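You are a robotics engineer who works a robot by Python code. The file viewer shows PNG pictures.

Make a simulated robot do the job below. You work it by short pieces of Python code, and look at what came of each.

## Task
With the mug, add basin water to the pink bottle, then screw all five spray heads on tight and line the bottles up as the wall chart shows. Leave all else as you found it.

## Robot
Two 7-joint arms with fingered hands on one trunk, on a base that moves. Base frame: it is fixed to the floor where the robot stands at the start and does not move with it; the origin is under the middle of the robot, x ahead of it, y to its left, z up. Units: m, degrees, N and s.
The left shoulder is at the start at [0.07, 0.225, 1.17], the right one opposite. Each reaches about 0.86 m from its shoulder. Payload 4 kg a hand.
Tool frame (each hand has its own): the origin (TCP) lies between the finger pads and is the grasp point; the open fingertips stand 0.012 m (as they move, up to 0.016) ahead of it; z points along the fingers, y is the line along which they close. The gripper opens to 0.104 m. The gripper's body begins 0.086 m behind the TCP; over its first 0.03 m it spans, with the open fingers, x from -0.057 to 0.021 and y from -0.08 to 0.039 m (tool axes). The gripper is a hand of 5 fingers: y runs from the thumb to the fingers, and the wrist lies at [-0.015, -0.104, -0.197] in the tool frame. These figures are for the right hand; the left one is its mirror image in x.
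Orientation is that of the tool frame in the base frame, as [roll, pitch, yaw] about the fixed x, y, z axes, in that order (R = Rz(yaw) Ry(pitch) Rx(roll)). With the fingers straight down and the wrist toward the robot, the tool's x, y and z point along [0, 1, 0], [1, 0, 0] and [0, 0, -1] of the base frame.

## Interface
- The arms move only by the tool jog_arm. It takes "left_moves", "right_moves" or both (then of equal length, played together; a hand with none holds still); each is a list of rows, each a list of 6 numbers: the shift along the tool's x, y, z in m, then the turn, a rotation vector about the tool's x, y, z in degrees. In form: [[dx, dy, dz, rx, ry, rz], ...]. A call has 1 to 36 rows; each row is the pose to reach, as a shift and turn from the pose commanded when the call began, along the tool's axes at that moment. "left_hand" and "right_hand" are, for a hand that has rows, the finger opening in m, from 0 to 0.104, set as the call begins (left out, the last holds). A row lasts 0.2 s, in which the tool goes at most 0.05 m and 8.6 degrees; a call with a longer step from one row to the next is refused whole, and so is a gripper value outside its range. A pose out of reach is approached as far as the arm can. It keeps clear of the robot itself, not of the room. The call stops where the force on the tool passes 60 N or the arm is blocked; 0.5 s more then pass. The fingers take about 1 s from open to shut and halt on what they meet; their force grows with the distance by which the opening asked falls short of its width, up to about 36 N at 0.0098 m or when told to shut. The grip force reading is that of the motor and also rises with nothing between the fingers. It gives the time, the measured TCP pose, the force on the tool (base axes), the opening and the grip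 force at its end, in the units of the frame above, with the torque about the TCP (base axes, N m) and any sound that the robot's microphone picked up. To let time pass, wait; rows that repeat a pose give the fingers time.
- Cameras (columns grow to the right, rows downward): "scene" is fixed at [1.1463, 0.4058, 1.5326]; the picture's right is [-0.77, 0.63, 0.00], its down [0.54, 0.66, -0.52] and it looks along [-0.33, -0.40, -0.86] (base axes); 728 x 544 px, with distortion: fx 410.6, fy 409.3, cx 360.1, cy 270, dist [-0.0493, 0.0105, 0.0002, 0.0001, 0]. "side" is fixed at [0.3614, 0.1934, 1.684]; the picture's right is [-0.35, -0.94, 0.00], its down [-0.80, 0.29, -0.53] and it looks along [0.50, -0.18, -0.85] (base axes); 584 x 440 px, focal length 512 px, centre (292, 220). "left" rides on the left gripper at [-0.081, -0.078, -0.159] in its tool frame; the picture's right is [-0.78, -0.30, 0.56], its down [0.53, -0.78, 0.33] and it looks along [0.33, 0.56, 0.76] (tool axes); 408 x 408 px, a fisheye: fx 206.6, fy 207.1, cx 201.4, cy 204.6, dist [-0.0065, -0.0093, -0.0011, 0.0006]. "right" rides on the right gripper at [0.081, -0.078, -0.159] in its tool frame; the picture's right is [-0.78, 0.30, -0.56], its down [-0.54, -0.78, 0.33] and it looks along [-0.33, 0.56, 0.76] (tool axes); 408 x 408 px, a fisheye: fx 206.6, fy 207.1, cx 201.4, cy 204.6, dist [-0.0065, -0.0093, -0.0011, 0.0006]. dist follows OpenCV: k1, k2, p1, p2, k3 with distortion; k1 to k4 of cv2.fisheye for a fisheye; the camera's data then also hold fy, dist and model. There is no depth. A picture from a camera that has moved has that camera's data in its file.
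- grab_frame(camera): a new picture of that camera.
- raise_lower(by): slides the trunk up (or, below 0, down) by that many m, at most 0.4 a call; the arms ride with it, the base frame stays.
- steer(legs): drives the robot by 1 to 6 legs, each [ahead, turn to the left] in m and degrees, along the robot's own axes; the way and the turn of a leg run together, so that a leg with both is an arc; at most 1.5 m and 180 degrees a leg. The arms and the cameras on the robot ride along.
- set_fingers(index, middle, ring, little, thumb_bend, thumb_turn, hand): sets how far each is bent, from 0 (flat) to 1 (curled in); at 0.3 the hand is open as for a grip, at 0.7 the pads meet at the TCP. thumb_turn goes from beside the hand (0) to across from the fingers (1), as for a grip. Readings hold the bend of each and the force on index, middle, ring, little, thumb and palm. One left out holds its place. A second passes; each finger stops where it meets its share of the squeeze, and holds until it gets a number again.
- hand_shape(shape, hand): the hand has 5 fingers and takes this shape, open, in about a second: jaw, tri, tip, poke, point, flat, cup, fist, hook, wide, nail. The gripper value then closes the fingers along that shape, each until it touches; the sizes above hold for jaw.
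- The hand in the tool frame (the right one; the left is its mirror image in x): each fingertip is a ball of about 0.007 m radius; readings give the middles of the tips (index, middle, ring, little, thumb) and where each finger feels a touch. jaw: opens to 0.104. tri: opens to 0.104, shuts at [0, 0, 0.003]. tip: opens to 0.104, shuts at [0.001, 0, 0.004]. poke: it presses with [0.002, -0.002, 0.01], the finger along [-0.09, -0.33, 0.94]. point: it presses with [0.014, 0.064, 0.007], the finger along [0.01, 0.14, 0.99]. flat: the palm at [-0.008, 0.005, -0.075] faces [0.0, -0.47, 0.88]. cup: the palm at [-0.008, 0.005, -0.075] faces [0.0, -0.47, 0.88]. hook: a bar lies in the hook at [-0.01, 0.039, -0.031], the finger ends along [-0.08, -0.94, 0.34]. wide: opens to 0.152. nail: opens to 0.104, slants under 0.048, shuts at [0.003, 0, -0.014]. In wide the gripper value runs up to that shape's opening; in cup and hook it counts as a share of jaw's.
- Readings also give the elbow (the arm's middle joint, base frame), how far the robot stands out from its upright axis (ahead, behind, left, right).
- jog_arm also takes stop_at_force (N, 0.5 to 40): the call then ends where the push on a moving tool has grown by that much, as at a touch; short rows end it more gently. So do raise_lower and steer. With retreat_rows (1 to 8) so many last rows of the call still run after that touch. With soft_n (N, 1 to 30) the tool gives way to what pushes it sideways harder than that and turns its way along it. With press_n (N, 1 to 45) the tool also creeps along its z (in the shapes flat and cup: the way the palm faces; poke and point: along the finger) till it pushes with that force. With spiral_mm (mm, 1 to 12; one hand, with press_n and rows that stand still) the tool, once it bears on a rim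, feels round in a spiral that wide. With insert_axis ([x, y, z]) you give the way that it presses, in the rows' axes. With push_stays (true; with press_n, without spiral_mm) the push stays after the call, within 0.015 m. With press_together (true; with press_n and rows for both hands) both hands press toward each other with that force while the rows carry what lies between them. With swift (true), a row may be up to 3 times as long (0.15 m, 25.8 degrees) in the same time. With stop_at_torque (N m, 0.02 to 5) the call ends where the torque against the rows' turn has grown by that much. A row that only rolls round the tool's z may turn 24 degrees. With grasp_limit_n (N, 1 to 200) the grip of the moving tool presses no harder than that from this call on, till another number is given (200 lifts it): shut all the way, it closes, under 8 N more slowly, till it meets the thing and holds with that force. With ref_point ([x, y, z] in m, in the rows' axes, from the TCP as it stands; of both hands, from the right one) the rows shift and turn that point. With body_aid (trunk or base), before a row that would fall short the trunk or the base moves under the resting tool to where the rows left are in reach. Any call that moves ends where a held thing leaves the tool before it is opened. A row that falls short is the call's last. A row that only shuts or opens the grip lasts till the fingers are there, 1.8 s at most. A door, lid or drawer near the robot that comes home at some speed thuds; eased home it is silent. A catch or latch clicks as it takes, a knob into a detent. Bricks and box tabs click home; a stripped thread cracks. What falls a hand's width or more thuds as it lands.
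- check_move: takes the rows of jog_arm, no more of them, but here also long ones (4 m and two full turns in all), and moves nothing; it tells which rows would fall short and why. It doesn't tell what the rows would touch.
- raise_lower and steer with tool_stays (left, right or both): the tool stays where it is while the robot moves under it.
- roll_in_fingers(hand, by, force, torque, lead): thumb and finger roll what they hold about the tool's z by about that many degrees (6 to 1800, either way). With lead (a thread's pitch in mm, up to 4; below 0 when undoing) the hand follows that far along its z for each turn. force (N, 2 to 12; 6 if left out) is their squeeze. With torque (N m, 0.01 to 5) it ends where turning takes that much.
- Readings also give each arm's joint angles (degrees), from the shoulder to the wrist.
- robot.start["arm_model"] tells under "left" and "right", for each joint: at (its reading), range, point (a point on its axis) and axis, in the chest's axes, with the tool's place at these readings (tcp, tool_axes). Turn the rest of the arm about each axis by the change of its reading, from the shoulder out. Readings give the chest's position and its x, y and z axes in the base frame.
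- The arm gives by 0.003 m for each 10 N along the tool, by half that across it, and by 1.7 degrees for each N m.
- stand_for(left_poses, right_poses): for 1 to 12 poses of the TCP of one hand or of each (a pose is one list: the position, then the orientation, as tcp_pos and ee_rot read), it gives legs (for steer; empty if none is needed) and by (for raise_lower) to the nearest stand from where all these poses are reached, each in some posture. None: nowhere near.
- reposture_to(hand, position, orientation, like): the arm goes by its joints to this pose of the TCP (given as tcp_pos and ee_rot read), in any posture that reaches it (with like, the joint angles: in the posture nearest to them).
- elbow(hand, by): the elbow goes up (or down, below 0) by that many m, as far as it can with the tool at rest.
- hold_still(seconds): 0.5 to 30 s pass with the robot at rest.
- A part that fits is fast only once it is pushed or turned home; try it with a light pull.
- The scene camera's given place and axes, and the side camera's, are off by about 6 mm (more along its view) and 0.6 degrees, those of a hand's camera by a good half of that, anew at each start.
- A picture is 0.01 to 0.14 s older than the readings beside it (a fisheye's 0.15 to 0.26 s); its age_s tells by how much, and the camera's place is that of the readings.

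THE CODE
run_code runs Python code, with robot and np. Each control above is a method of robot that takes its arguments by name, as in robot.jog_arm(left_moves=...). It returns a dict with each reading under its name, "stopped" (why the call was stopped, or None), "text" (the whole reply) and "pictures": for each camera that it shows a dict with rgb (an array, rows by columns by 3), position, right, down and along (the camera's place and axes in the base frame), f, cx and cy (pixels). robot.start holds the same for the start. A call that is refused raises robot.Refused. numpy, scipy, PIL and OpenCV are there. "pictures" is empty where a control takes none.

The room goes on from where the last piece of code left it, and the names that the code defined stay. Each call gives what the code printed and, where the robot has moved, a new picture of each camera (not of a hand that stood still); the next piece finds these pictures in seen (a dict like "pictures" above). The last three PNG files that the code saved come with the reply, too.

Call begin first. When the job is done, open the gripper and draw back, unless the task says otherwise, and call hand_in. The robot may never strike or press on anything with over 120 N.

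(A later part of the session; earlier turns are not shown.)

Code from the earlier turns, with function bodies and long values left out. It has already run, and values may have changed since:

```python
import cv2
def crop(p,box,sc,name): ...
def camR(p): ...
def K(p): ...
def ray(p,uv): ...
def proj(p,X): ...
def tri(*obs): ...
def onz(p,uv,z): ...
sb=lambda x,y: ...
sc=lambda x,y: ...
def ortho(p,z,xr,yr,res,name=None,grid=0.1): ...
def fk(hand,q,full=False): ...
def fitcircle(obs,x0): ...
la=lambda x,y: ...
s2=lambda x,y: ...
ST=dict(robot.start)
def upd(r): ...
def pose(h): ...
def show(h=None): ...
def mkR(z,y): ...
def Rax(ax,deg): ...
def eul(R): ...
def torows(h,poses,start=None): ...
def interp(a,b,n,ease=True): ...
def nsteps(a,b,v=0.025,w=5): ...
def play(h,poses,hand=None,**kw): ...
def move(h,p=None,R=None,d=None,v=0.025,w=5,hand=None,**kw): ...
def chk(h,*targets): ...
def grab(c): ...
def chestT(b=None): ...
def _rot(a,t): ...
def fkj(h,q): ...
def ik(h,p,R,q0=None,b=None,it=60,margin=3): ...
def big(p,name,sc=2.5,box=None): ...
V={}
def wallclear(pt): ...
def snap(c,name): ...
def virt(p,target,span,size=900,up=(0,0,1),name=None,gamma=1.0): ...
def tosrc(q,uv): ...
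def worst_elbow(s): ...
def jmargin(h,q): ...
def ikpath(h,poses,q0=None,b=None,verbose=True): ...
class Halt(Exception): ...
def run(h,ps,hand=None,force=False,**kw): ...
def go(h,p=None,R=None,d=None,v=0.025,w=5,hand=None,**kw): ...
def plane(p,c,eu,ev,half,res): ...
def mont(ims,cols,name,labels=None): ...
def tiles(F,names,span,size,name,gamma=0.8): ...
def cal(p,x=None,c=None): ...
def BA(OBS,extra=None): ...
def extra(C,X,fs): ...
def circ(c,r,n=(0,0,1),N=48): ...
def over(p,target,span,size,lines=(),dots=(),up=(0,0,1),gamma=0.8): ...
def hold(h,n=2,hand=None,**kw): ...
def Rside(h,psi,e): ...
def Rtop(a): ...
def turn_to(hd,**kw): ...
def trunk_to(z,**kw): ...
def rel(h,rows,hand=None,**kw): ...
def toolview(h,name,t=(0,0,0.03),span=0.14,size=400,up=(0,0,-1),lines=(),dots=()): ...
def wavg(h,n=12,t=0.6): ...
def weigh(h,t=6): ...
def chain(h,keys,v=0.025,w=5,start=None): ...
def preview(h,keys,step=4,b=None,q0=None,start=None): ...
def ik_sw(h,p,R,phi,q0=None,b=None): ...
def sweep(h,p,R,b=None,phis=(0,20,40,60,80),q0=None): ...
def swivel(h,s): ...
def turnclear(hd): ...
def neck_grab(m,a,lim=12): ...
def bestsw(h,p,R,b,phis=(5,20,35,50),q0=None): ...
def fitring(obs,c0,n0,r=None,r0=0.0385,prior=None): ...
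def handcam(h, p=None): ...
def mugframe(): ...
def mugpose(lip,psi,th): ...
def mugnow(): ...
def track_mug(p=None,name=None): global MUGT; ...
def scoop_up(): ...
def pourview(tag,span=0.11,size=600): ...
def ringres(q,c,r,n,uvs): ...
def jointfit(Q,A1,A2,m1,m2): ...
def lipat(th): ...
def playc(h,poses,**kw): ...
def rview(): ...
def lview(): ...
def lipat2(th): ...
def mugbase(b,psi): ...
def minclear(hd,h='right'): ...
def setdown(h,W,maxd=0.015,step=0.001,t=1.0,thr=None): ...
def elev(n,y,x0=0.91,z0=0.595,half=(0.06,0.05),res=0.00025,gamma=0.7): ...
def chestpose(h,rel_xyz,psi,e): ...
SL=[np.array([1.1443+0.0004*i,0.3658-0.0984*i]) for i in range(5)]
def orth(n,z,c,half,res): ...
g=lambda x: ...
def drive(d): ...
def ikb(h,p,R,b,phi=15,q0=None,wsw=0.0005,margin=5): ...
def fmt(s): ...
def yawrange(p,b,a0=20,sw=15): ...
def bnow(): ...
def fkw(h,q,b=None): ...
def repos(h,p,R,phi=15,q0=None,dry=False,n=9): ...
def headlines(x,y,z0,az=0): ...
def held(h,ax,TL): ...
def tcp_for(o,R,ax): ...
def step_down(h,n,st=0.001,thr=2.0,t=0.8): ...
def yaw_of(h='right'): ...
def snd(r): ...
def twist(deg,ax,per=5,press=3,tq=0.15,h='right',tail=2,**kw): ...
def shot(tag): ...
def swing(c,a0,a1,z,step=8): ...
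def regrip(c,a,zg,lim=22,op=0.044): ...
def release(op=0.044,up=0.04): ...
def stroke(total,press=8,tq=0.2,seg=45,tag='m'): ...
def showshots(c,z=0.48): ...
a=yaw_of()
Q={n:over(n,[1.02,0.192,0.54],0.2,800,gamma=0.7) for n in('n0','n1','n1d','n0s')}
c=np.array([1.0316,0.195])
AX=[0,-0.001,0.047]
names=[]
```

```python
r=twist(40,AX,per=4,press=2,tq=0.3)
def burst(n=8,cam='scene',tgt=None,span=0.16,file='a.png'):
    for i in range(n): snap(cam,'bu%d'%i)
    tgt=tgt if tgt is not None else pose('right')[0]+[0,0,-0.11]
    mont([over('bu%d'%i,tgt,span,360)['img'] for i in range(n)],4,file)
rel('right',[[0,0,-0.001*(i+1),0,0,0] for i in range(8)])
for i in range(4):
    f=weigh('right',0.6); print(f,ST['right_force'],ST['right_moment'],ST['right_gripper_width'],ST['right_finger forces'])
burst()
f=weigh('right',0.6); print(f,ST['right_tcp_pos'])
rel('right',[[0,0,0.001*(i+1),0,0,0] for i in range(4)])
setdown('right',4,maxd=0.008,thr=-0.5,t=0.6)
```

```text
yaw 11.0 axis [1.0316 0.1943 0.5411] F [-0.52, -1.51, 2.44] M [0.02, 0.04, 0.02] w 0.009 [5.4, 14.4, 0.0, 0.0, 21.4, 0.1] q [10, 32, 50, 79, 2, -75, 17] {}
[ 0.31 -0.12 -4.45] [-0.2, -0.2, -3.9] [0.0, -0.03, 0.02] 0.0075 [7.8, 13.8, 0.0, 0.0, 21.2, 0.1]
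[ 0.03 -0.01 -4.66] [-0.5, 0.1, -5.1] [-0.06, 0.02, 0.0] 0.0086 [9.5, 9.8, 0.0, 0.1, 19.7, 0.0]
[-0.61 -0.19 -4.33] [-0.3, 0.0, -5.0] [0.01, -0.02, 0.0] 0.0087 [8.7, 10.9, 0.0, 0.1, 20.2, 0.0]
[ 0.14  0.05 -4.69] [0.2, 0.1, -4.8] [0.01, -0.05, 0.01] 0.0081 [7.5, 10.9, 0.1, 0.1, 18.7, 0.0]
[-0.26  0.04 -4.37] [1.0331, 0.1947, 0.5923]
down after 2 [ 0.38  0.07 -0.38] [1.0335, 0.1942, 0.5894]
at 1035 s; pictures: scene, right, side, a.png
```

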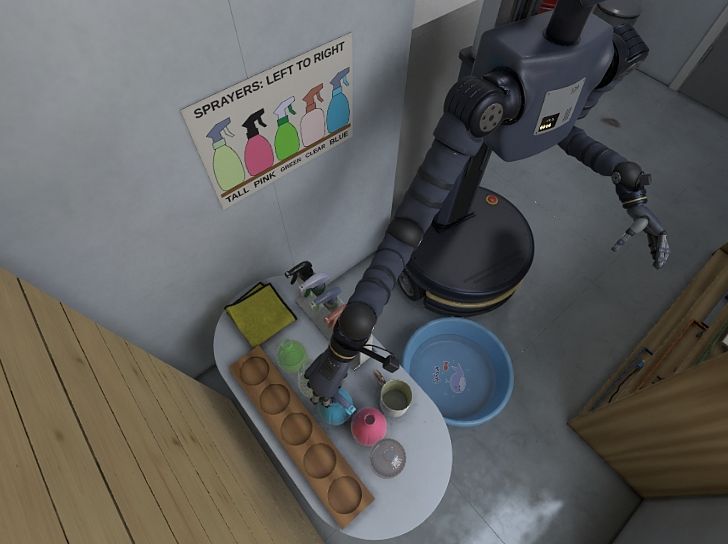

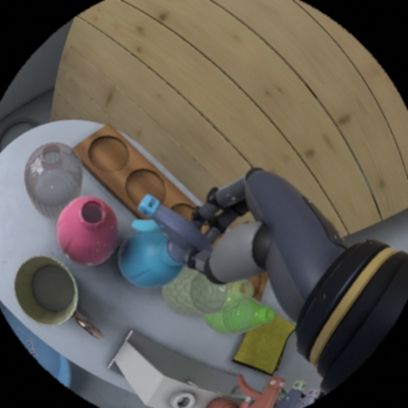

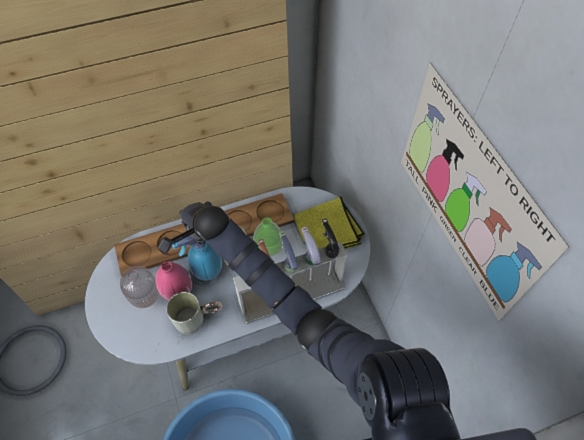

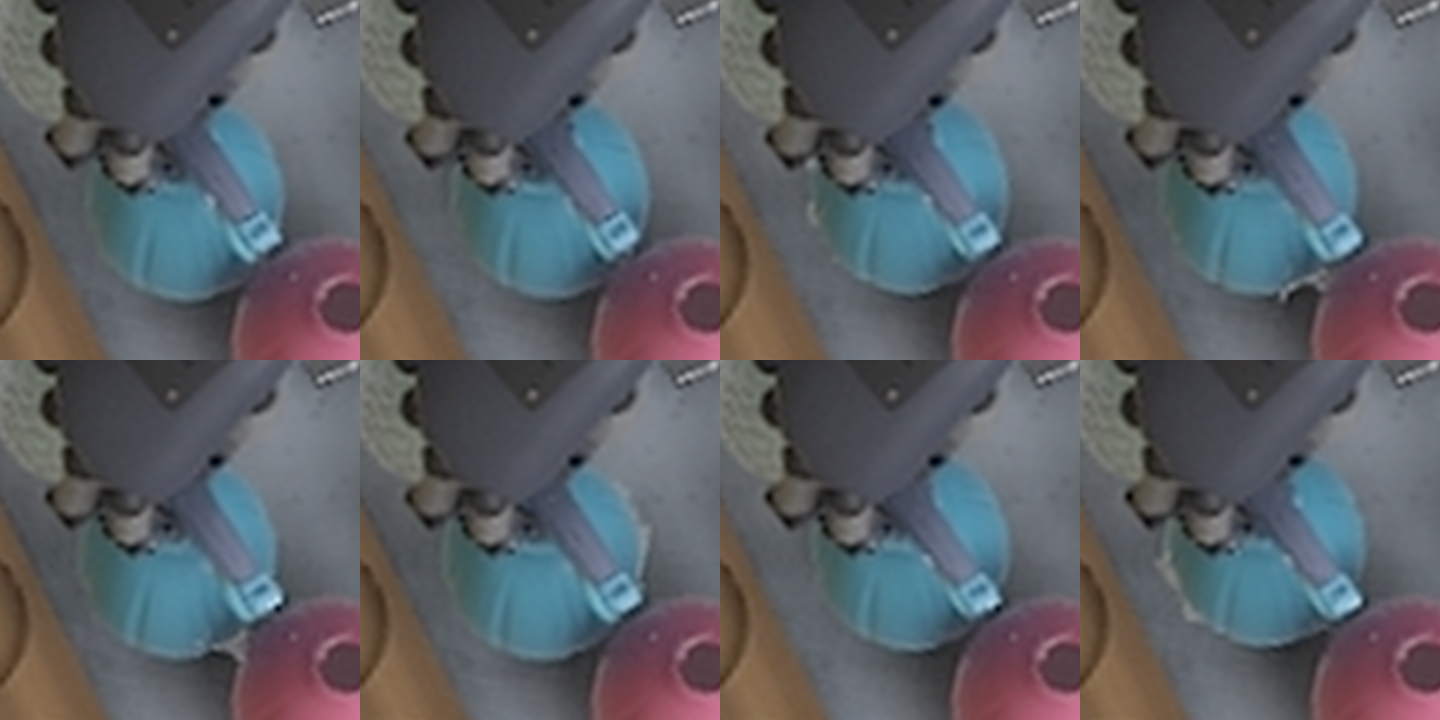

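```python
import datetime
print(SL[2])
p0,R0=pose('right')
sol=preview('right',[(p0+[0,0,0.03],R0),([SL[2][0],SL[2][1],p0[2]+0.03],R0)],step=5)
snap('right','p0')
go('right',d=[0,0,0.03],v=0.008)
go('right',[SL[2][0],SL[2][1],p0[2]+0.028],R0,v=0.012)
go('right',d=[0,0,-0.008],v=0.004,stop_at_force=2)
def track(n=16,cam='scene',z=0.48):
    out=[]; t=pose('right')[0].copy(); t[2]=z
    for i in range(n):
        snap(cam,'bu%d'%i); q=over('bu%d'%i,t,0.16,160,gamma=1); hsv=cv2.cvtColor(q['img'],cv2.COLOR_RGB2HSV)
        mk=(hsv[...,0]>85)&(hsv[...,0]<105)&(hsv[...,1]>90); yy,xx=np.nonzero(mk); out.append([xx.mean(),yy.mean()])
    out=np.array(out); print('swing mm std',np.round(out.std(0),2),'seq',np.round(out[:,0]-out[:,0].mean(),1).tolist()); return out
print(weigh('right',1)); o=track(); snap('right','p1')
mont([over('bu%d'%i,[SL[2][0],SL[2][1],0.5],0.18,360)['img'] for i in range(8)],4,'a.png')
setdown('right',4,maxd=0.02,thr=-0.5,t=0.5); show('right')
```

```text
[1.1451 0.169 ]
[1.034 0.194 0.604] err 0.0000 [ 11.  33.  50.  81.   2. -77.  17.] el [0.673 0.022 0.698] wr [0.933 0.158 0.801] worst 0.219 jm 37
[1.129 0.173 0.619] err 0.0001 [ 21.  48.  47.  52.   6. -66.  10.] el [0.739 0.035 0.768] wr [1.028 0.137 0.816] worst 0.269 jm 49
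[1.145 0.169 0.619] err 0.0000 [ 24.  51.  46.  45.   7. -62.   8.] el [0.75  0.04  0.786] wr [1.045 0.133 0.816] worst 0.285 jm 43
[ 0.25 -0.16 -4.55]
swing mm std [2.28 1.08] seq [0.1, -0.0, -2.9, 3.5, -1.9, -1.0, 3.6, -2.8, 0.5, 2.1, -2.9, 2.1, 0.6, -2.7, 3.2, -1.5]
down after 13 [-0.3   0.57  0.19] [1.1431, 0.169, 0.5991]
right pos [1.1431, 0.169, 0.5991] rot [179.6, -0.2, 101.0] F [-1.1, -0.3, 0.3] M [0.03, 0.01, -0.02] w 0.0087 gf 21.7 
   q [24.1, 50.1, 45.8, 43.1, 6.5, -59.2, 8.4] elbow [0.7461, 0.0424, 0.7808] ff [9.6, 12.0, 0.0, 0.1, 21.8, 0.0]
t 1061.9 base [0.239, -0.033, 79.8] chest [0.2383, -0.0361, 0.9591] out [0.519, 0.27, 0.34, 0.911] stopped None
at 1062 s; pictures: scene, right, side, a.png
```

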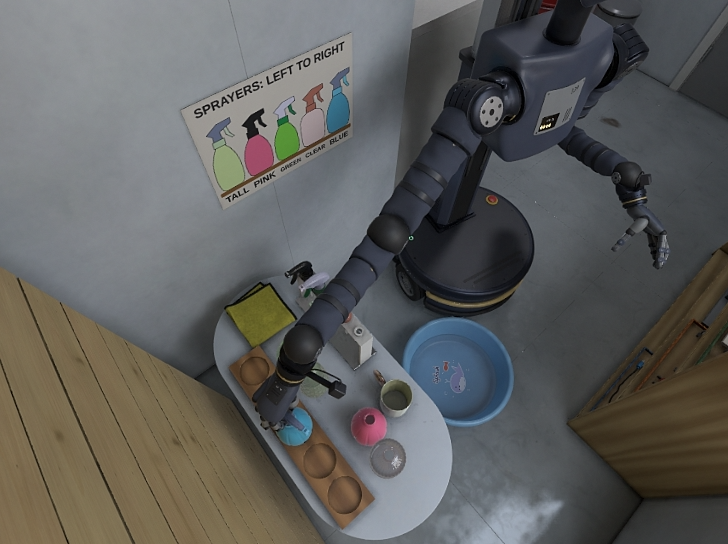

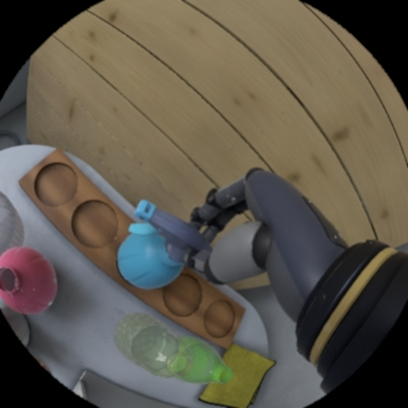

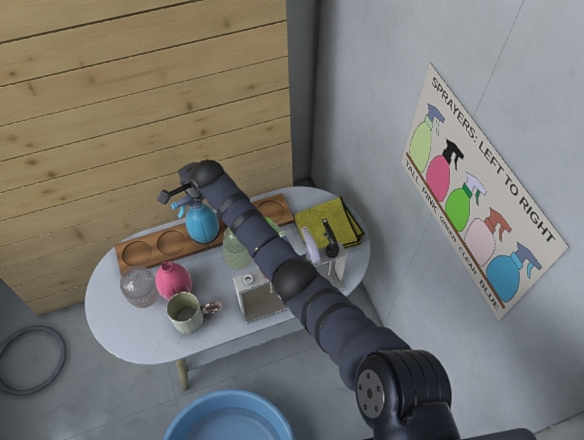

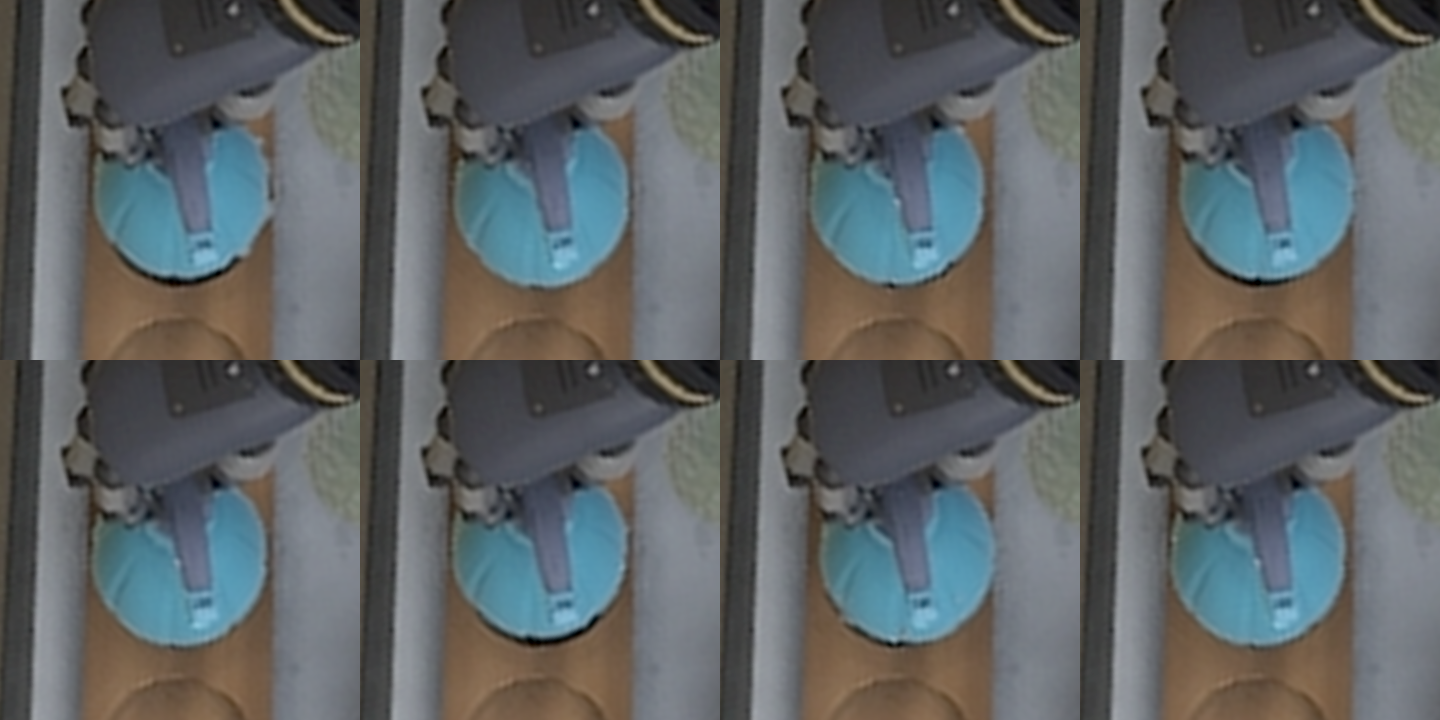

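```python
snap('right','p2')
def toolimg(n,t=(0.01,0,0.02),span=0.14,size=560,h='right'):
    p,R=V[n]['tool']; q=virt(handcam(h,V[n]),np.array(t),span,size,up=(0,0,-1),gamma=0.7); return q
ims=[toolimg(n)['rgb'] for n in('o_','p0','p1','p2')]
d=(ims[1].astype(int)+ims[3].astype(int))//2
mont(ims+[d.astype(np.uint8),np.clip(128+2*(ims[3].astype(int)-ims[1]),0,255).astype(np.uint8)],3,'a.png')
print(ST['right_touch'],ST['right_fingertips'])
```

```text
[[0.0082, 0.007, 0.0026], [-0.0099, 0.0091, 0.0028], None, None, [-0.0001, -0.0086, 0.0026]] [[0.0081, 0.012, 0.0033], [-0.0099, 0.0119, 0.0034], [-0.0244, -0.0032, -0.0655], [-0.0377, -0.0058, -0.0706], [-0.0008, -0.0128, 0.0029]]
at 1065 s; pictures: a.png
```

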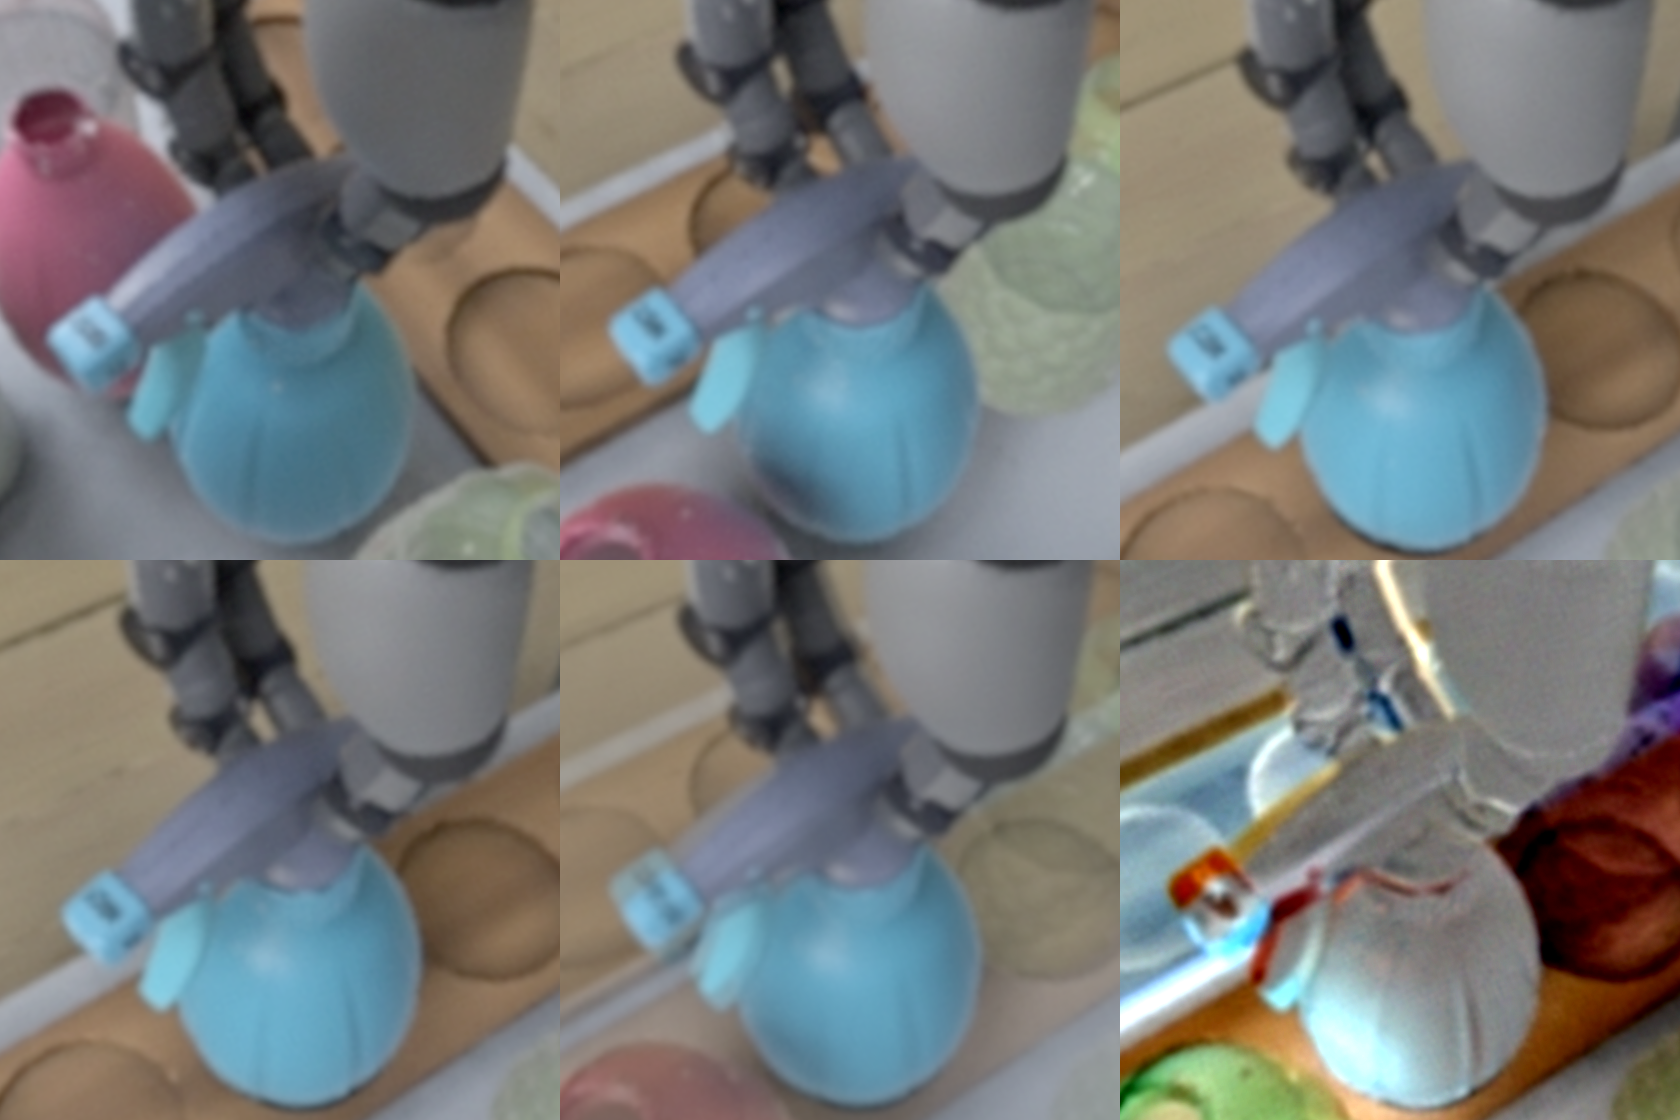

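```python
b=(0.239,-0.035,79.8,1.19)
def yawrange2(p,b,a0,sw=20):
    s0=ikb('right',p,Rtop(a0),b,sw,q0=[10,20,0,90,0,-70,50])
    if s0['err']>0.002: return None
    out=[np.round(s0['q']).astype(int).tolist()]
    for sg in(1,-1):
        s=s0; a=a0
        while abs(a-a0)<200:
            s2=ik('right',p,Rtop(a+sg*5),s['q'],b)
            if s2['err']>0.001 or jmargin('right',s2['q'])<12 or wallclear(s2['elbow'])<0.12: break
            s=s2;a+=sg*5
        out.append((a,np.round(s['q']).astype(int).tolist(),float(round(wallclear(s['elbow']),2))))
    return out
for H in ([0.50,0.38],[0.56,0.36],[0.60,0.40],[0.52,0.44]):
  for z in (0.68,0.74):
    print(H,z,yawrange2([H[0],H[1],z],b,80))
    for psi,e in((45,25),(60,25),(75,25)):
        print('      left',psi,e,fmt(ikb('left',[H[0],H[1],z-0.125],Rside('left',psi,e),b,20,q0=[10,10,-10,80,0,-40,70])))
```

```text
[0.5, 0.38] 0.68 [[-5, 16, -19, 105, -1, -61, 25], (260, [48, 20, -70, 56, 75, -103, -146], 0.5), (30, [-3, -9, -11, 98, -42, -77, 61], 0.32)]
      left 45 25 err 0.0806 q [8, -18, -52, 42, -73, -46, 167] sw -7 el [0.15, 0.11, 0.89] wall 0.48
      left 60 25 err 0.1050 q [9, -18, -56, 45, -64, -57, 167] sw -4 el [0.16, 0.11, 0.89] wall 0.48
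      left 75 25 err 0.1338 q [9, -18, -57, 48, -57, -65, 167] sw -2 el [0.16, 0.11, 0.89] wall 0.48
[0.5, 0.38] 0.74 [[-4, 17, -17, 115, 1, -72, 23], (225, [41, 29, -51, 72, 81, -101, -113], 0.49), (20, [1, -10, -14, 104, -45, -93, 65], 0.35)]
      left 45 25 err 0.0523 q [6, -18, -54, 49, -75, -53, 167] sw -8 el [0.15, 0.1, 0.88] wall 0.47
      left 60 25 err 0.0785 q [8, -18, -60, 51, -65, -65, 167] sw -2 el [0.16, 0.11, 0.89] wall 0.48
      left 75 25 err 0.1095 q [9, -18, -62, 54, -58, -74, 167] sw 0 el [0.16, 0.11, 0.89] wall 0.48
[0.56, 0.36] 0.68 [[-10, 14, -5, 106, 7, -58, 10], (240, [40, 28, -53, 60, 74, -103, -138], 0.49), (40, [-8, -9, 2, 104, -32, -66, 40], 0.3)]
      left 45 25 err 0.1042 q [12, -18, -65, 42, -61, -48, 167] sw 5 el [0.16, 0.12, 0.89] wall 0.49
      left 60 25 err 0.1315 q [12, -18, -66, 45, -55, -57, 167] sw 4 el [0.16, 0.12, 0.89] wall 0.49
      left 75 25 err 0.1620 q [11, -18, -65, 49, -50, -65, 167] sw 3 el [0.16, 0.12, 0.89] wall 0.49
[0.56, 0.36] 0.74 [[-9, 15, -4, 116, 9, -69, 11], (215, [33, 34, -38, 75, 79, -103, -112], 0.45), (30, [-4, -9, -2, 112, -37, -82, 46], 0.32)]
      left 45 25 err 0.0761 q [12, -18, -68, 48, -61, -56, 167] sw 6 el [0.16, 0.12, 0.89] wall 0.49
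      left 60 25 err 0.1062 q [12, -18, -69, 51, -56, -65, 167] sw 6 el [0.16, 0.12, 0.89] wall 0.49
      left 75 25 err 0.1392 q [12, -18, -69, 54, -51, -73, 167] sw 6 el [0.16, 0.12, 0.89] wall 0.49
[0.6, 0.4] 0.68 [[-2, 14, -1, 98, 12, -58, 4], (230, [45, 23, -46, 41, 69, -103, -143], 0.52), (30, [3, -11, 8, 94, -36, -68, 45], 0.36)]
      left 45 25 err 0.1276 q [19, -18, -70, 39, -51, -45, 167] sw 17 el [0.17, 0.16, 0.9] wall 0.50
      left 60 25 err 0.1545 q [18, -18, -69, 43, -47, -53, 167] sw 15 el [0.17, 0.15, 0.9] wall 0.51
      left 75 25 err 0.1844 q [18, -18, -68, 46, -43, -60, 167] sw 13 el [0.17, 0.15, 0.9] wall 0.51
[0.6, 0.4] 0.74 [[-1, 16, 0, 107, 13, -69, 5], (205, [37, 31, -31, 62, 75, -103, -114], 0.47), (20, [6, -10, 4, 101, -40, -84, 52], 0.38)]
      left 45 25 err 0.0994 q [20, -18, -73, 45, -51, -52, 167] sw 19 el [0.17, 0.16, 0.9] wall 0.50
      left 60 25 err 0.1293 q [19, -18, -72, 48, -47, -60, 167] sw 17 el [0.17, 0.16, 0.9] wall 0.50
      left 75 25 err 0.1618 q [19, -18, -71, 51, -43, -68, 167] sw 16 el [0.17, 0.16, 0.9] wall 0.50
[0.52, 0.44] 0.68 [[5, 14, -17, 94, 2, -60, 21], (250, [56, 7, -63, 22, 71, -101, -158], 0.43), (25, [9, -10, -8, 85, -42, -78, 66], 0.39)]
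      left 45 25 err 0.0924 q [17, -18, -55, 37, -64, -42, 167] sw 5 el [0.16, 0.15, 0.9] wall 0.51
      left 60 25 err 0.1169 q [17, -18, -57, 40, -56, -52, 167] sw 7 el [0.16, 0.15, 0.9] wall 0.51
      left 75 25 err 0.1454 q [17, -18, -58, 43, -50, -61, 167] sw 7 el [0.16, 0.15, 0.9] wall 0.51
[0.52, 0.44] 0.74 [[6, 15, -16, 104, 4, -70, 20], (220, [48, 21, -47, 51, 77, -102, -121], 0.5), (15, [13, -10, -10, 90, -43, -93, 70], 0.41)]
      left 45 25 err 0.0626 q [16, -18, -57, 43, -65, -49, 167] sw 5 el [0.16, 0.15, 0.9] wall 0.51
      left 60 25 err 0.0896 q [17, -18, -61, 46, -56, -60, 167] sw 8 el [0.16, 0.15, 0.9] wall 0.51
      left 75 25 err 0.1207 q [18, -18, -62, 49, -50, -69, 167] sw 9 el [0.16, 0.15, 0.9] wall 0.51
at 1065 s; pictures: none, as the robot has not moved
```

```python
for H in ([0.34,0.42],[0.42,0.40],[0.42,0.46]):
  for z in (0.78,0.86):
    print(H,z,yawrange2([H[0],H[1],z],b,100))
    for psi,e in((30,25),(50,25),(70,25)):
        print('      left',psi,e,fmt(ikb('left',[H[0],H[1],z-0.125],Rside('left',psi,e),b,30,q0=[10,10,-30,80,-20,-40,100])))
```

```text
[0.34, 0.42] 0.78 [[14, 11, -40, 110, 3, -79, 24], (235, [52, 8, -61, 62, 82, -102, -107], 0.44), (45, [10, -10, -38, 99, -37, -99, 63], 0.4)]
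      left 30 25 err 0.0060 q [-9, 0, -33, 77, -89, -23, 167] sw -9 el [0.03, 0.04, 0.86] wall 0.44
      left 50 25 err 0.0155 q [-9, -9, -34, 72, -90, -44, 167] sw -22 el [0.09, 0.03, 0.87] wall 0.43
      left 70 25 err 0.0339 q [-6, -18, -33, 66, -88, -63, 167] sw -28 el [0.14, 0.04, 0.88] wall 0.43
[0.34, 0.42] 0.86 [[20, 8, -38, 118, 6, -93, 23], (210, [47, 13, -45, 81, 79, -102, -77], 0.47), (75, [18, 1, -41, 115, -14, -102, 41], 0.43)]
      left 30 25 err 0.0000 q [9, 20, -66, 94, -56, -52, 162] sw 29 el [-0.06, 0.15, 0.88] wall 0.51
      left 50 25 err 0.0000 q [8, 9, -68, 87, -60, -74, 167] sw 18 el [0.01, 0.13, 0.87] wall 0.53
      left 70 25 err 0.0026 q [-6, -16, -41, 75, -88, -71, 167] sw -23 el [0.13, 0.04, 0.88] wall 0.43
[0.42, 0.4] 0.78 [[5, 16, -26, 116, 10, -77, 12], (220, [42, 21, -48, 76, 79, -102, -99], 0.51), (35, [4, -11, -26, 106, -43, -97, 58], 0.36)]
      left 30 25 err 0.0092 q [-4, -7, -41, 68, -89, -32, 167] sw -13 el [0.08, 0.06, 0.86] wall 0.46
      left 50 25 err 0.0243 q [-4, -17, -40, 62, -90, -51, 167] sw -24 el [0.13, 0.05, 0.88] wall 0.44
      left 70 25 err 0.0522 q [3, -18, -50, 58, -74, -74, 167] sw -13 el [0.15, 0.08, 0.88] wall 0.46
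[0.42, 0.4] 0.86 [[13, 14, -25, 124, 13, -92, 13], (195, [37, 23, -33, 93, 77, -103, -69], 0.49), (70, [12, 5, -29, 123, -14, -102, 34], 0.39)]
      left 30 25 err 0.0000 q [17, 10, -77, 85, -54, -62, 165] sw 29 el [0.01, 0.18, 0.88] wall 0.48
      left 50 25 err 0.0001 q [8, -5, -66, 74, -67, -74, 167] sw 6 el [0.09, 0.11, 0.87] wall 0.51
      left 70 25 err 0.0204 q [5, -18, -57, 65, -74, -84, 167] sw -7 el [0.15, 0.09, 0.88] wall 0.46
[0.42, 0.46] 0.78 [[15, 12, -27, 105, 12, -75, 10], (220, [50, 12, -47, 56, 76, -103, -108], 0.46), (40, [13, -10, -25, 96, -36, -94, 57], 0.42)]
      left 30 25 err 0.0092 q [3, -9, -35, 61, -89, -26, 167] sw -9 el [0.1, 0.09, 0.87] wall 0.49
      left 50 25 err 0.0236 q [3, -18, -35, 56, -88, -47, 167] sw -19 el [0.15, 0.09, 0.88] wall 0.46
      left 70 25 err 0.0530 q [10, -18, -47, 53, -70, -69, 167] sw -5 el [0.16, 0.12, 0.89] wall 0.49
[0.42, 0.46] 0.86 [[21, 12, -25, 112, 15, -89, 11], (195, [45, 17, -34, 77, 74, -103, -77], 0.49), (60, [20, 0, -29, 110, -18, -102, 42], 0.44)]
      left 30 25 err 0.0000 q [18, 8, -68, 79, -53, -52, 162] sw 29 el [0.02, 0.19, 0.88] wall 0.47
      left 50 25 err 0.0001 q [14, -6, -63, 69, -63, -69, 167] sw 13 el [0.1, 0.15, 0.88] wall 0.51
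      left 70 25 err 0.0212 q [12, -18, -54, 60, -69, -80, 167] sw 0 el [0.16, 0.13, 0.89] wall 0.50
at 1065 s; pictures: none, as the robot has not moved
```

```python
def ikm(h,p,R,b,phi,seeds):
    out=[ikb(h,p,R,b,phi,q0=q,margin=8) for q in seeds]
    return min(out,key=lambda s:(s['err']>0.001,-s['jm'] if s['err']<=0.001 else s['err']))
seedsL=[[10,10,-30,80,-20,-40,100],[10,10,-40,80,90,40,-10]]
for H in ([0.42,0.40],[0.50,0.38],[0.46,0.44]):
  for z in (0.74,0.80):
    print(H,z,yawrange2([H[0],H[1],z],b,100))
    for psi,e in((0,30),(15,30),(30,30),(45,30)):
        print('      left',psi,e,fmt(ikm('left',[H[0],H[1],z-0.125],Rside('left',psi,e),b,30,seedsL)))
```

```text
[0.42, 0.4] 0.74 [[3, 16, -27, 111, 9, -70, 12], (235, [46, 17, -57, 65, 79, -103, -115], 0.49), (40, [0, -11, -23, 103, -42, -87, 56], 0.34)]
      left 0 30 err 0.0000 q [13, 8, -60, 59, 79, 12, 15] sw 29 el [0.02, 0.16, 0.87] wall 0.50
      left 15 30 err 0.0000 q [14, 6, -70, 59, 106, 33, 0] sw 29 el [0.03, 0.16, 0.87] wall 0.50
      left 30 30 err 0.0000 q [16, 0, -79, 55, 117, 53, 2] sw 29 el [0.07, 0.16, 0.87] wall 0.50
      left 45 30 err 0.0000 q [18, -9, -84, 44, 126, 69, 9] sw 29 el [0.12, 0.16, 0.88] wall 0.50
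[0.42, 0.4] 0.8 [[7, 15, -26, 118, 11, -81, 12], (215, [41, 22, -44, 80, 79, -103, -92], 0.51), (35, [6, -10, -27, 108, -42, -101, 58], 0.37)]
      left 0 30 err 0.0000 q [12, 13, -59, 76, -47, -14, 140] sw 29 el [-0.01, 0.16, 0.87] wall 0.50
      left 15 30 err 0.0000 q [14, 11, -69, 77, 123, 37, -20] sw 29 el [-0.0, 0.16, 0.87] wall 0.50
      left 30 30 err 0.0000 q [17, 6, -78, 73, 125, 59, -12] sw 29 el [0.03, 0.17, 0.87] wall 0.49
      left 45 30 err 0.0000 q [19, -2, -84, 65, 130, 76, -4] sw 29 el [0.08, 0.18, 0.88] wall 0.48
[0.5, 0.38] 0.74 [[-4, 16, -10, 113, 18, -69, -4], (215, [34, 27, -39, 75, 76, -102, -107], 0.47), (50, [-6, -9, -8, 112, -31, -76, 33], 0.31)]
      left 0 30 err 0.0000 q [19, -4, -71, 46, 89, 20, 12] sw 29 el [0.09, 0.18, 0.88] wall 0.48
      left 15 30 err 0.0000 q [19, -8, -79, 44, 108, 39, 5] sw 29 el [0.11, 0.17, 0.89] wall 0.49
      left 30 30 err 0.0042 q [21, -15, -90, 37, 123, 56, 9] sw 35 el [0.15, 0.17, 0.9] wall 0.49
      left 45 30 err 0.0318 q [21, -15, -90, 42, 133, 66, 7] sw 33 el [0.15, 0.17, 0.9] wall 0.49
[0.5, 0.38] 0.8 [[0, 17, -9, 121, 20, -80, -2], (195, [29, 30, -27, 89, 76, -101, -84], 0.44), (35, [0, -10, -13, 116, -40, -94, 45], 0.35)]
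      left 0 30 err 0.0000 q [19, 3, -70, 67, 126, 23, -26] sw 29 el [0.05, 0.18, 0.88] wall 0.48
      left 15 30 err 0.0000 q [19, -1, -78, 65, 124, 44, -16] sw 29 el [0.07, 0.18, 0.88] wall 0.48
      left 30 30 err 0.0000 q [21, -8, -84, 58, 127, 62, -7] sw 29 el [0.12, 0.18, 0.89] wall 0.48
      left 45 30 err 0.0102 q [23, -15, -90, 51, 136, 76, 0] sw 33 el [0.15, 0.18, 0.9] wall 0.48
[0.46, 0.44] 0.74 [[8, 14, -20, 103, 15, -68, 3], (225, [48, 15, -48, 53, 74, -103, -118], 0.48), (40, [6, -11, -16, 97, -39, -83, 52], 0.38)]
      left 0 30 err 0.0000 q [21, -1, -60, 43, 59, 12, 36] sw 29 el [0.08, 0.19, 0.89] wall 0.47
      left 15 30 err 0.0000 q [20, -3, -68, 45, 101, 29, 6] sw 29 el [0.09, 0.18, 0.88] wall 0.48
      left 30 30 err 0.0000 q [21, -10, -75, 38, 113, 47, 7] sw 30 el [0.13, 0.18, 0.89] wall 0.48
      left 45 30 err 0.0136 q [26, -15, -90, 34, 135, 63, 11] sw 42 el [0.16, 0.19, 0.91] wall 0.47
[0.46, 0.44] 0.8 [[11, 15, -19, 111, 16, -79, 5], (205, [43, 21, -37, 71, 76, -102, -93], 0.52), (30, [12, -11, -20, 101, -41, -99, 58], 0.41)]
      left 0 30 err 0.0000 q [19, 6, -59, 65, 133, 12, -38] sw 30 el [0.04, 0.19, 0.88] wall 0.47
      left 15 30 err 0.0000 q [19, 3, -67, 65, 124, 33, -20] sw 29 el [0.05, 0.19, 0.88] wall 0.47
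      left 30 30 err 0.0000 q [21, -2, -75, 61, 126, 53, -11] sw 29 el [0.08, 0.19, 0.88] wall 0.47
      left 45 30 err 0.0000 q [23, -11, -79, 51, 130, 69, -3] sw 30 el [0.13, 0.18, 0.9] wall 0.48
at 1065 s; pictures: none, as the robot has not moved
```

```python
p0,R0=pose('right')
go('right',d=[0,0,0.02],v=0.008)
c=np.array([1.040,0.197])
go('right',[c[0],c[1],p0[2]+0.016],R0,v=0.012)
go('right',d=[0,0,-0.02],v=0.004,stop_at_force=2.5)
setdown('right',4,maxd=0.015,thr=-0.3,t=0.5); show('right')
AX=[0,-0.001,0.047]
r=twist(yaw_of()+80,AX,per=4,press=3,tq=0.3)
a=yaw_of(); zr=release()
swing(c,a,10,ST['right_tcp_pos'][2]); names=[]; shot('q0'); swing(c,10,a+180,ST['right_tcp_pos'][2]); shot('q1')
upd(robot.hand_shape(shape='jaw',hand='right')); hold('right',4,0.044); print(ST['right_fingertips']); shot('q2')
Q={n:over(n,[1.05,0.197,0.55],0.2,800,gamma=0.7) for n in('q0','q2','q2d','q0s')}
mont([Q[n]['img'] for n in Q],2,'a.png',labels=list(Q)); show('right')
```

```text
down after 7 [-0.66 -0.19  0.03] [1.0398, 0.1967, 0.5902]
right pos [1.0398, 0.1967, 0.5902] rot [179.6, -0.2, 101.0] F [-0.1, -0.4, 0.0] M [0.02, 0.0, -0.03] w 0.0093 gf 22.0 
   q [11.4, 33.2, 48.9, 77.5, 1.8, -74.3, 17.0] elbow [0.6731, 0.0227, 0.6969] ff [8.2, 13.0, 0.0, 0.1, 21.9, 0.1]
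t 1081.7 base [0.239, -0.033, 79.8] chest [0.2388, -0.0353, 0.9585] out [0.519, 0.27, 0.34, 0.801] stopped None
yaw -80.1 axis [1.0373 0.1968 0.5438] F [0.16, -0.4, -2.0] M [-0.01, 0.02, 0.02] w 0.0092 [8.2, 12.5, 0.0, 0.0, 22.4, 0.0] q [54, 41, 40, 23, -48, -97, 106] {}
[[0.006, 0.0289, 0.0037], [-0.0115, 0.0289, 0.0042], [-0.0276, 0.0297, -0.0003], [-0.0432, 0.0305, -0.0115], [0.0002, -0.03, 0.0032]]
right pos [1.0396, 0.1972, 0.629] rot [179.5, 0.0, -170.2] F [0.2, 0.6, 0.6] M [-0.04, -0.02, -0.04] w 0.0431 gf 0.1 
   q [24.8, 59.1, 37.1, 27.0, 59.1, -84.6, -87.7] elbow [0.7711, 0.0211, 0.8582] ff [0.0, 0.0, 0.0, 0.0, 0.0, 0.0]
t 1100.1 base [0.239, -0.033, 79.8] chest [0.2376, -0.036, 0.9985] out [0.519, 0.27, 0.34, 0.851] stopped None
at 1100 s; pictures: scene, right, left, side, a.png
```

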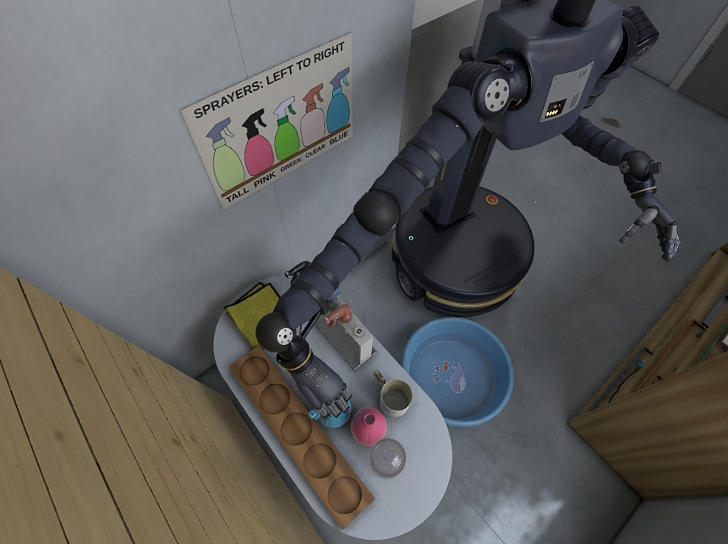

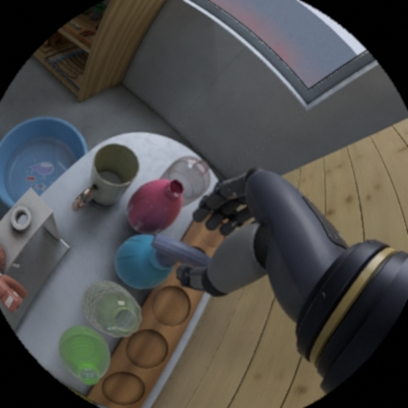

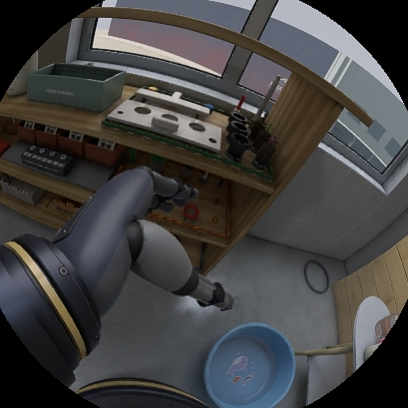

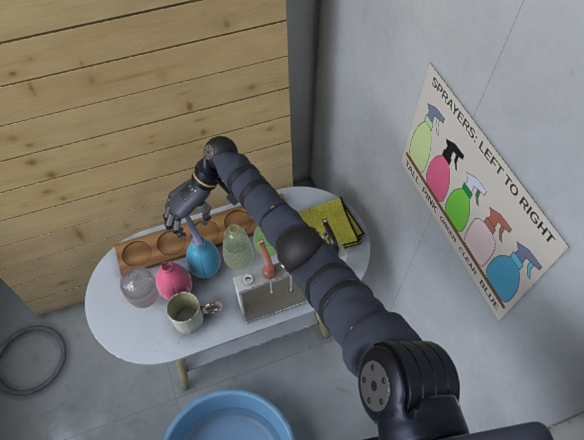

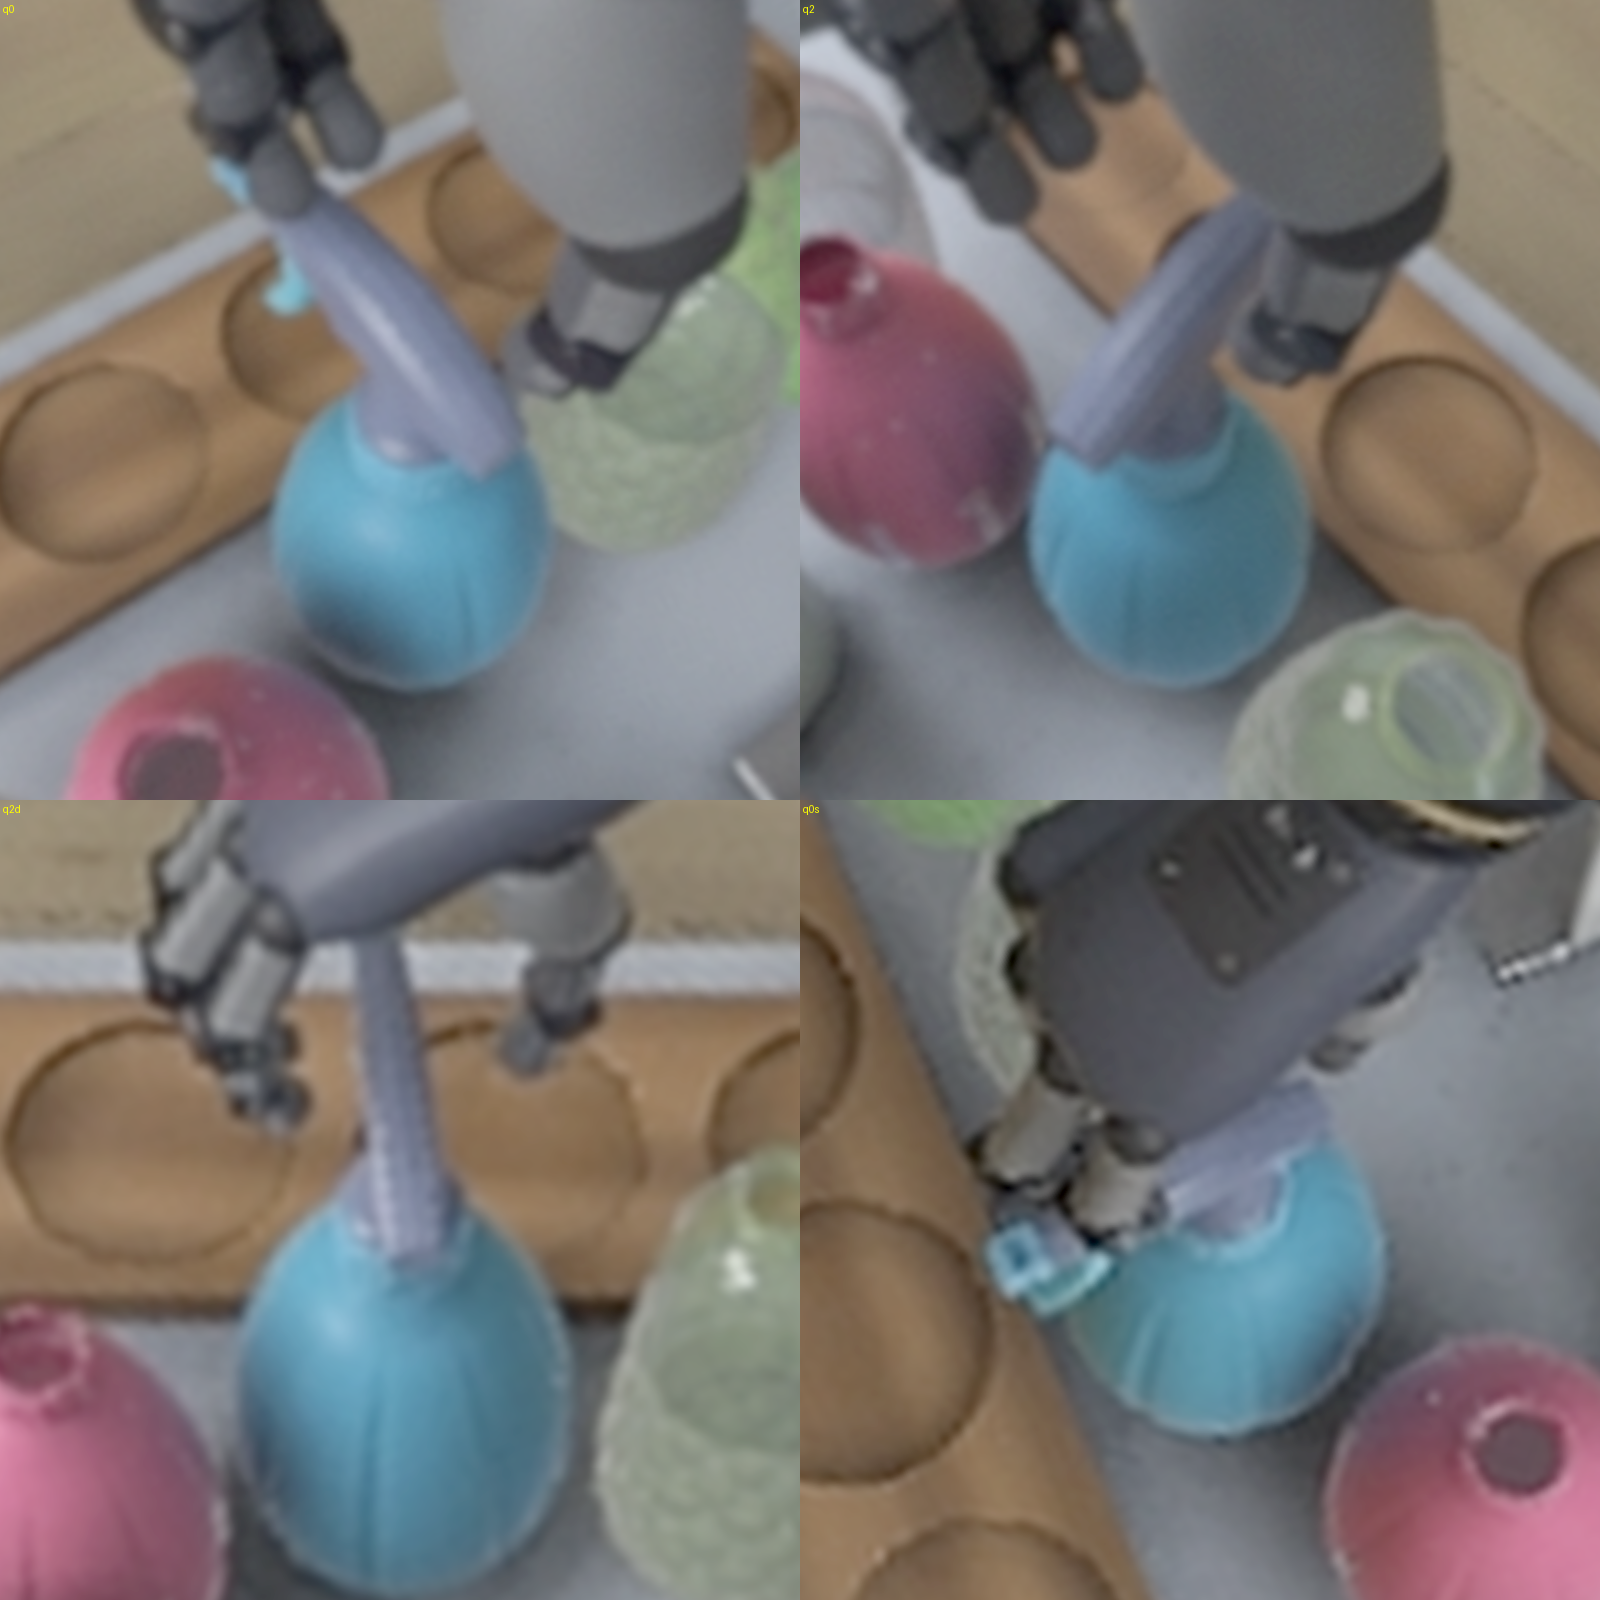

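```python
print('collar',tri((Q['q2d'],(402,425)),(Q['q0s'],(425,390)),(Q['q0'],(420,420)),(Q['q2'],(368,420))))
c=np.array([1.0385,0.1965])
regrip(c,96,0.589,lim=26); snap('right','r0'); print(ST['right_fingertips'])
go('right',R=Rtop(20),w=5)
print(ST['right_finger forces'],ST['right_force'],ST['right_moment']); snap('right','r1')
rel('right',[[0,0,-0.001*(i+1),0,0,0] for i in range(8)])
for i in range(3):
    f=weigh('right',1); print(f,ST['right_gripper_width'],ST['right_finger forces'])
o=track(); snap('right','r2'); print(ST['right_touch'])
setdown('right',4,maxd=0.012,thr=-0.5,t=0.5)
mont([toolimg(n)['rgb'] for n in('r0','r1','r2')],3,'a.png')
```

```text
collar (array([1.042 , 0.197 , 0.5509]), [0.0005, 0.0014, 0.0008, 0.002])
grip 0.009 [14.5, 6.7, 1.9, 0.9, 24.1, 0.1] [[0.0071, 0.0087, 0.0037], [-0.0089, 0.007, 0.0032], [-0.0272, 0.0046, -0.0015], [-0.0424, 0.0035, -0.013], [0.0013, -0.0078, 0.0035]] [1.0372, 0.1967, 0.5865] [0.5, 0.8, 0.3]
[[0.0069, 0.0125, 0.0036], [-0.0101, 0.0115, 0.0033], [-0.0277, 0.0098, -0.0014], [-0.0417, 0.008, -0.0134], [0.0015, -0.0121, 0.0032]]
[16.9, 5.8, 3.0, 2.2, 28.7, 0.0] [0.2, -0.5, 0.7] [-0.09, 0.05, -0.01]
[ 0.14 -0.29 -4.21] 0.0082 [14.5, 8.0, 1.7, 0.0, 24.5, 0.1]
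[ 0.28 -0.25 -4.23] 0.0068 [11.5, 6.8, 3.1, 0.5, 21.6, 0.0]
[-0.03 -0.03 -4.55] 0.0071 [15.1, 5.9, 4.6, 1.0, 26.4, 0.0]
swing mm std [3.25 3.72] seq [-3.0, -0.8, -0.6, -5.5, -3.2, 2.4, -3.3, 2.9, 5.1, -3.7, -2.7, 4.2, 0.6, -0.0, 3.6, 3.9]
[[0.0104, 0.0075, 0.0042], [-0.0111, 0.0058, 0.004], [-0.0264, 0.0051, -0.0006], [-0.0419, 0.0043, -0.0134], [0.0011, -0.0088, 0.0031]]
down after 8 [-0.25  1.34  1.55] [1.0376, 0.1981, 0.5874]
at 1129 s; pictures: scene, right, left, side, a.png
```

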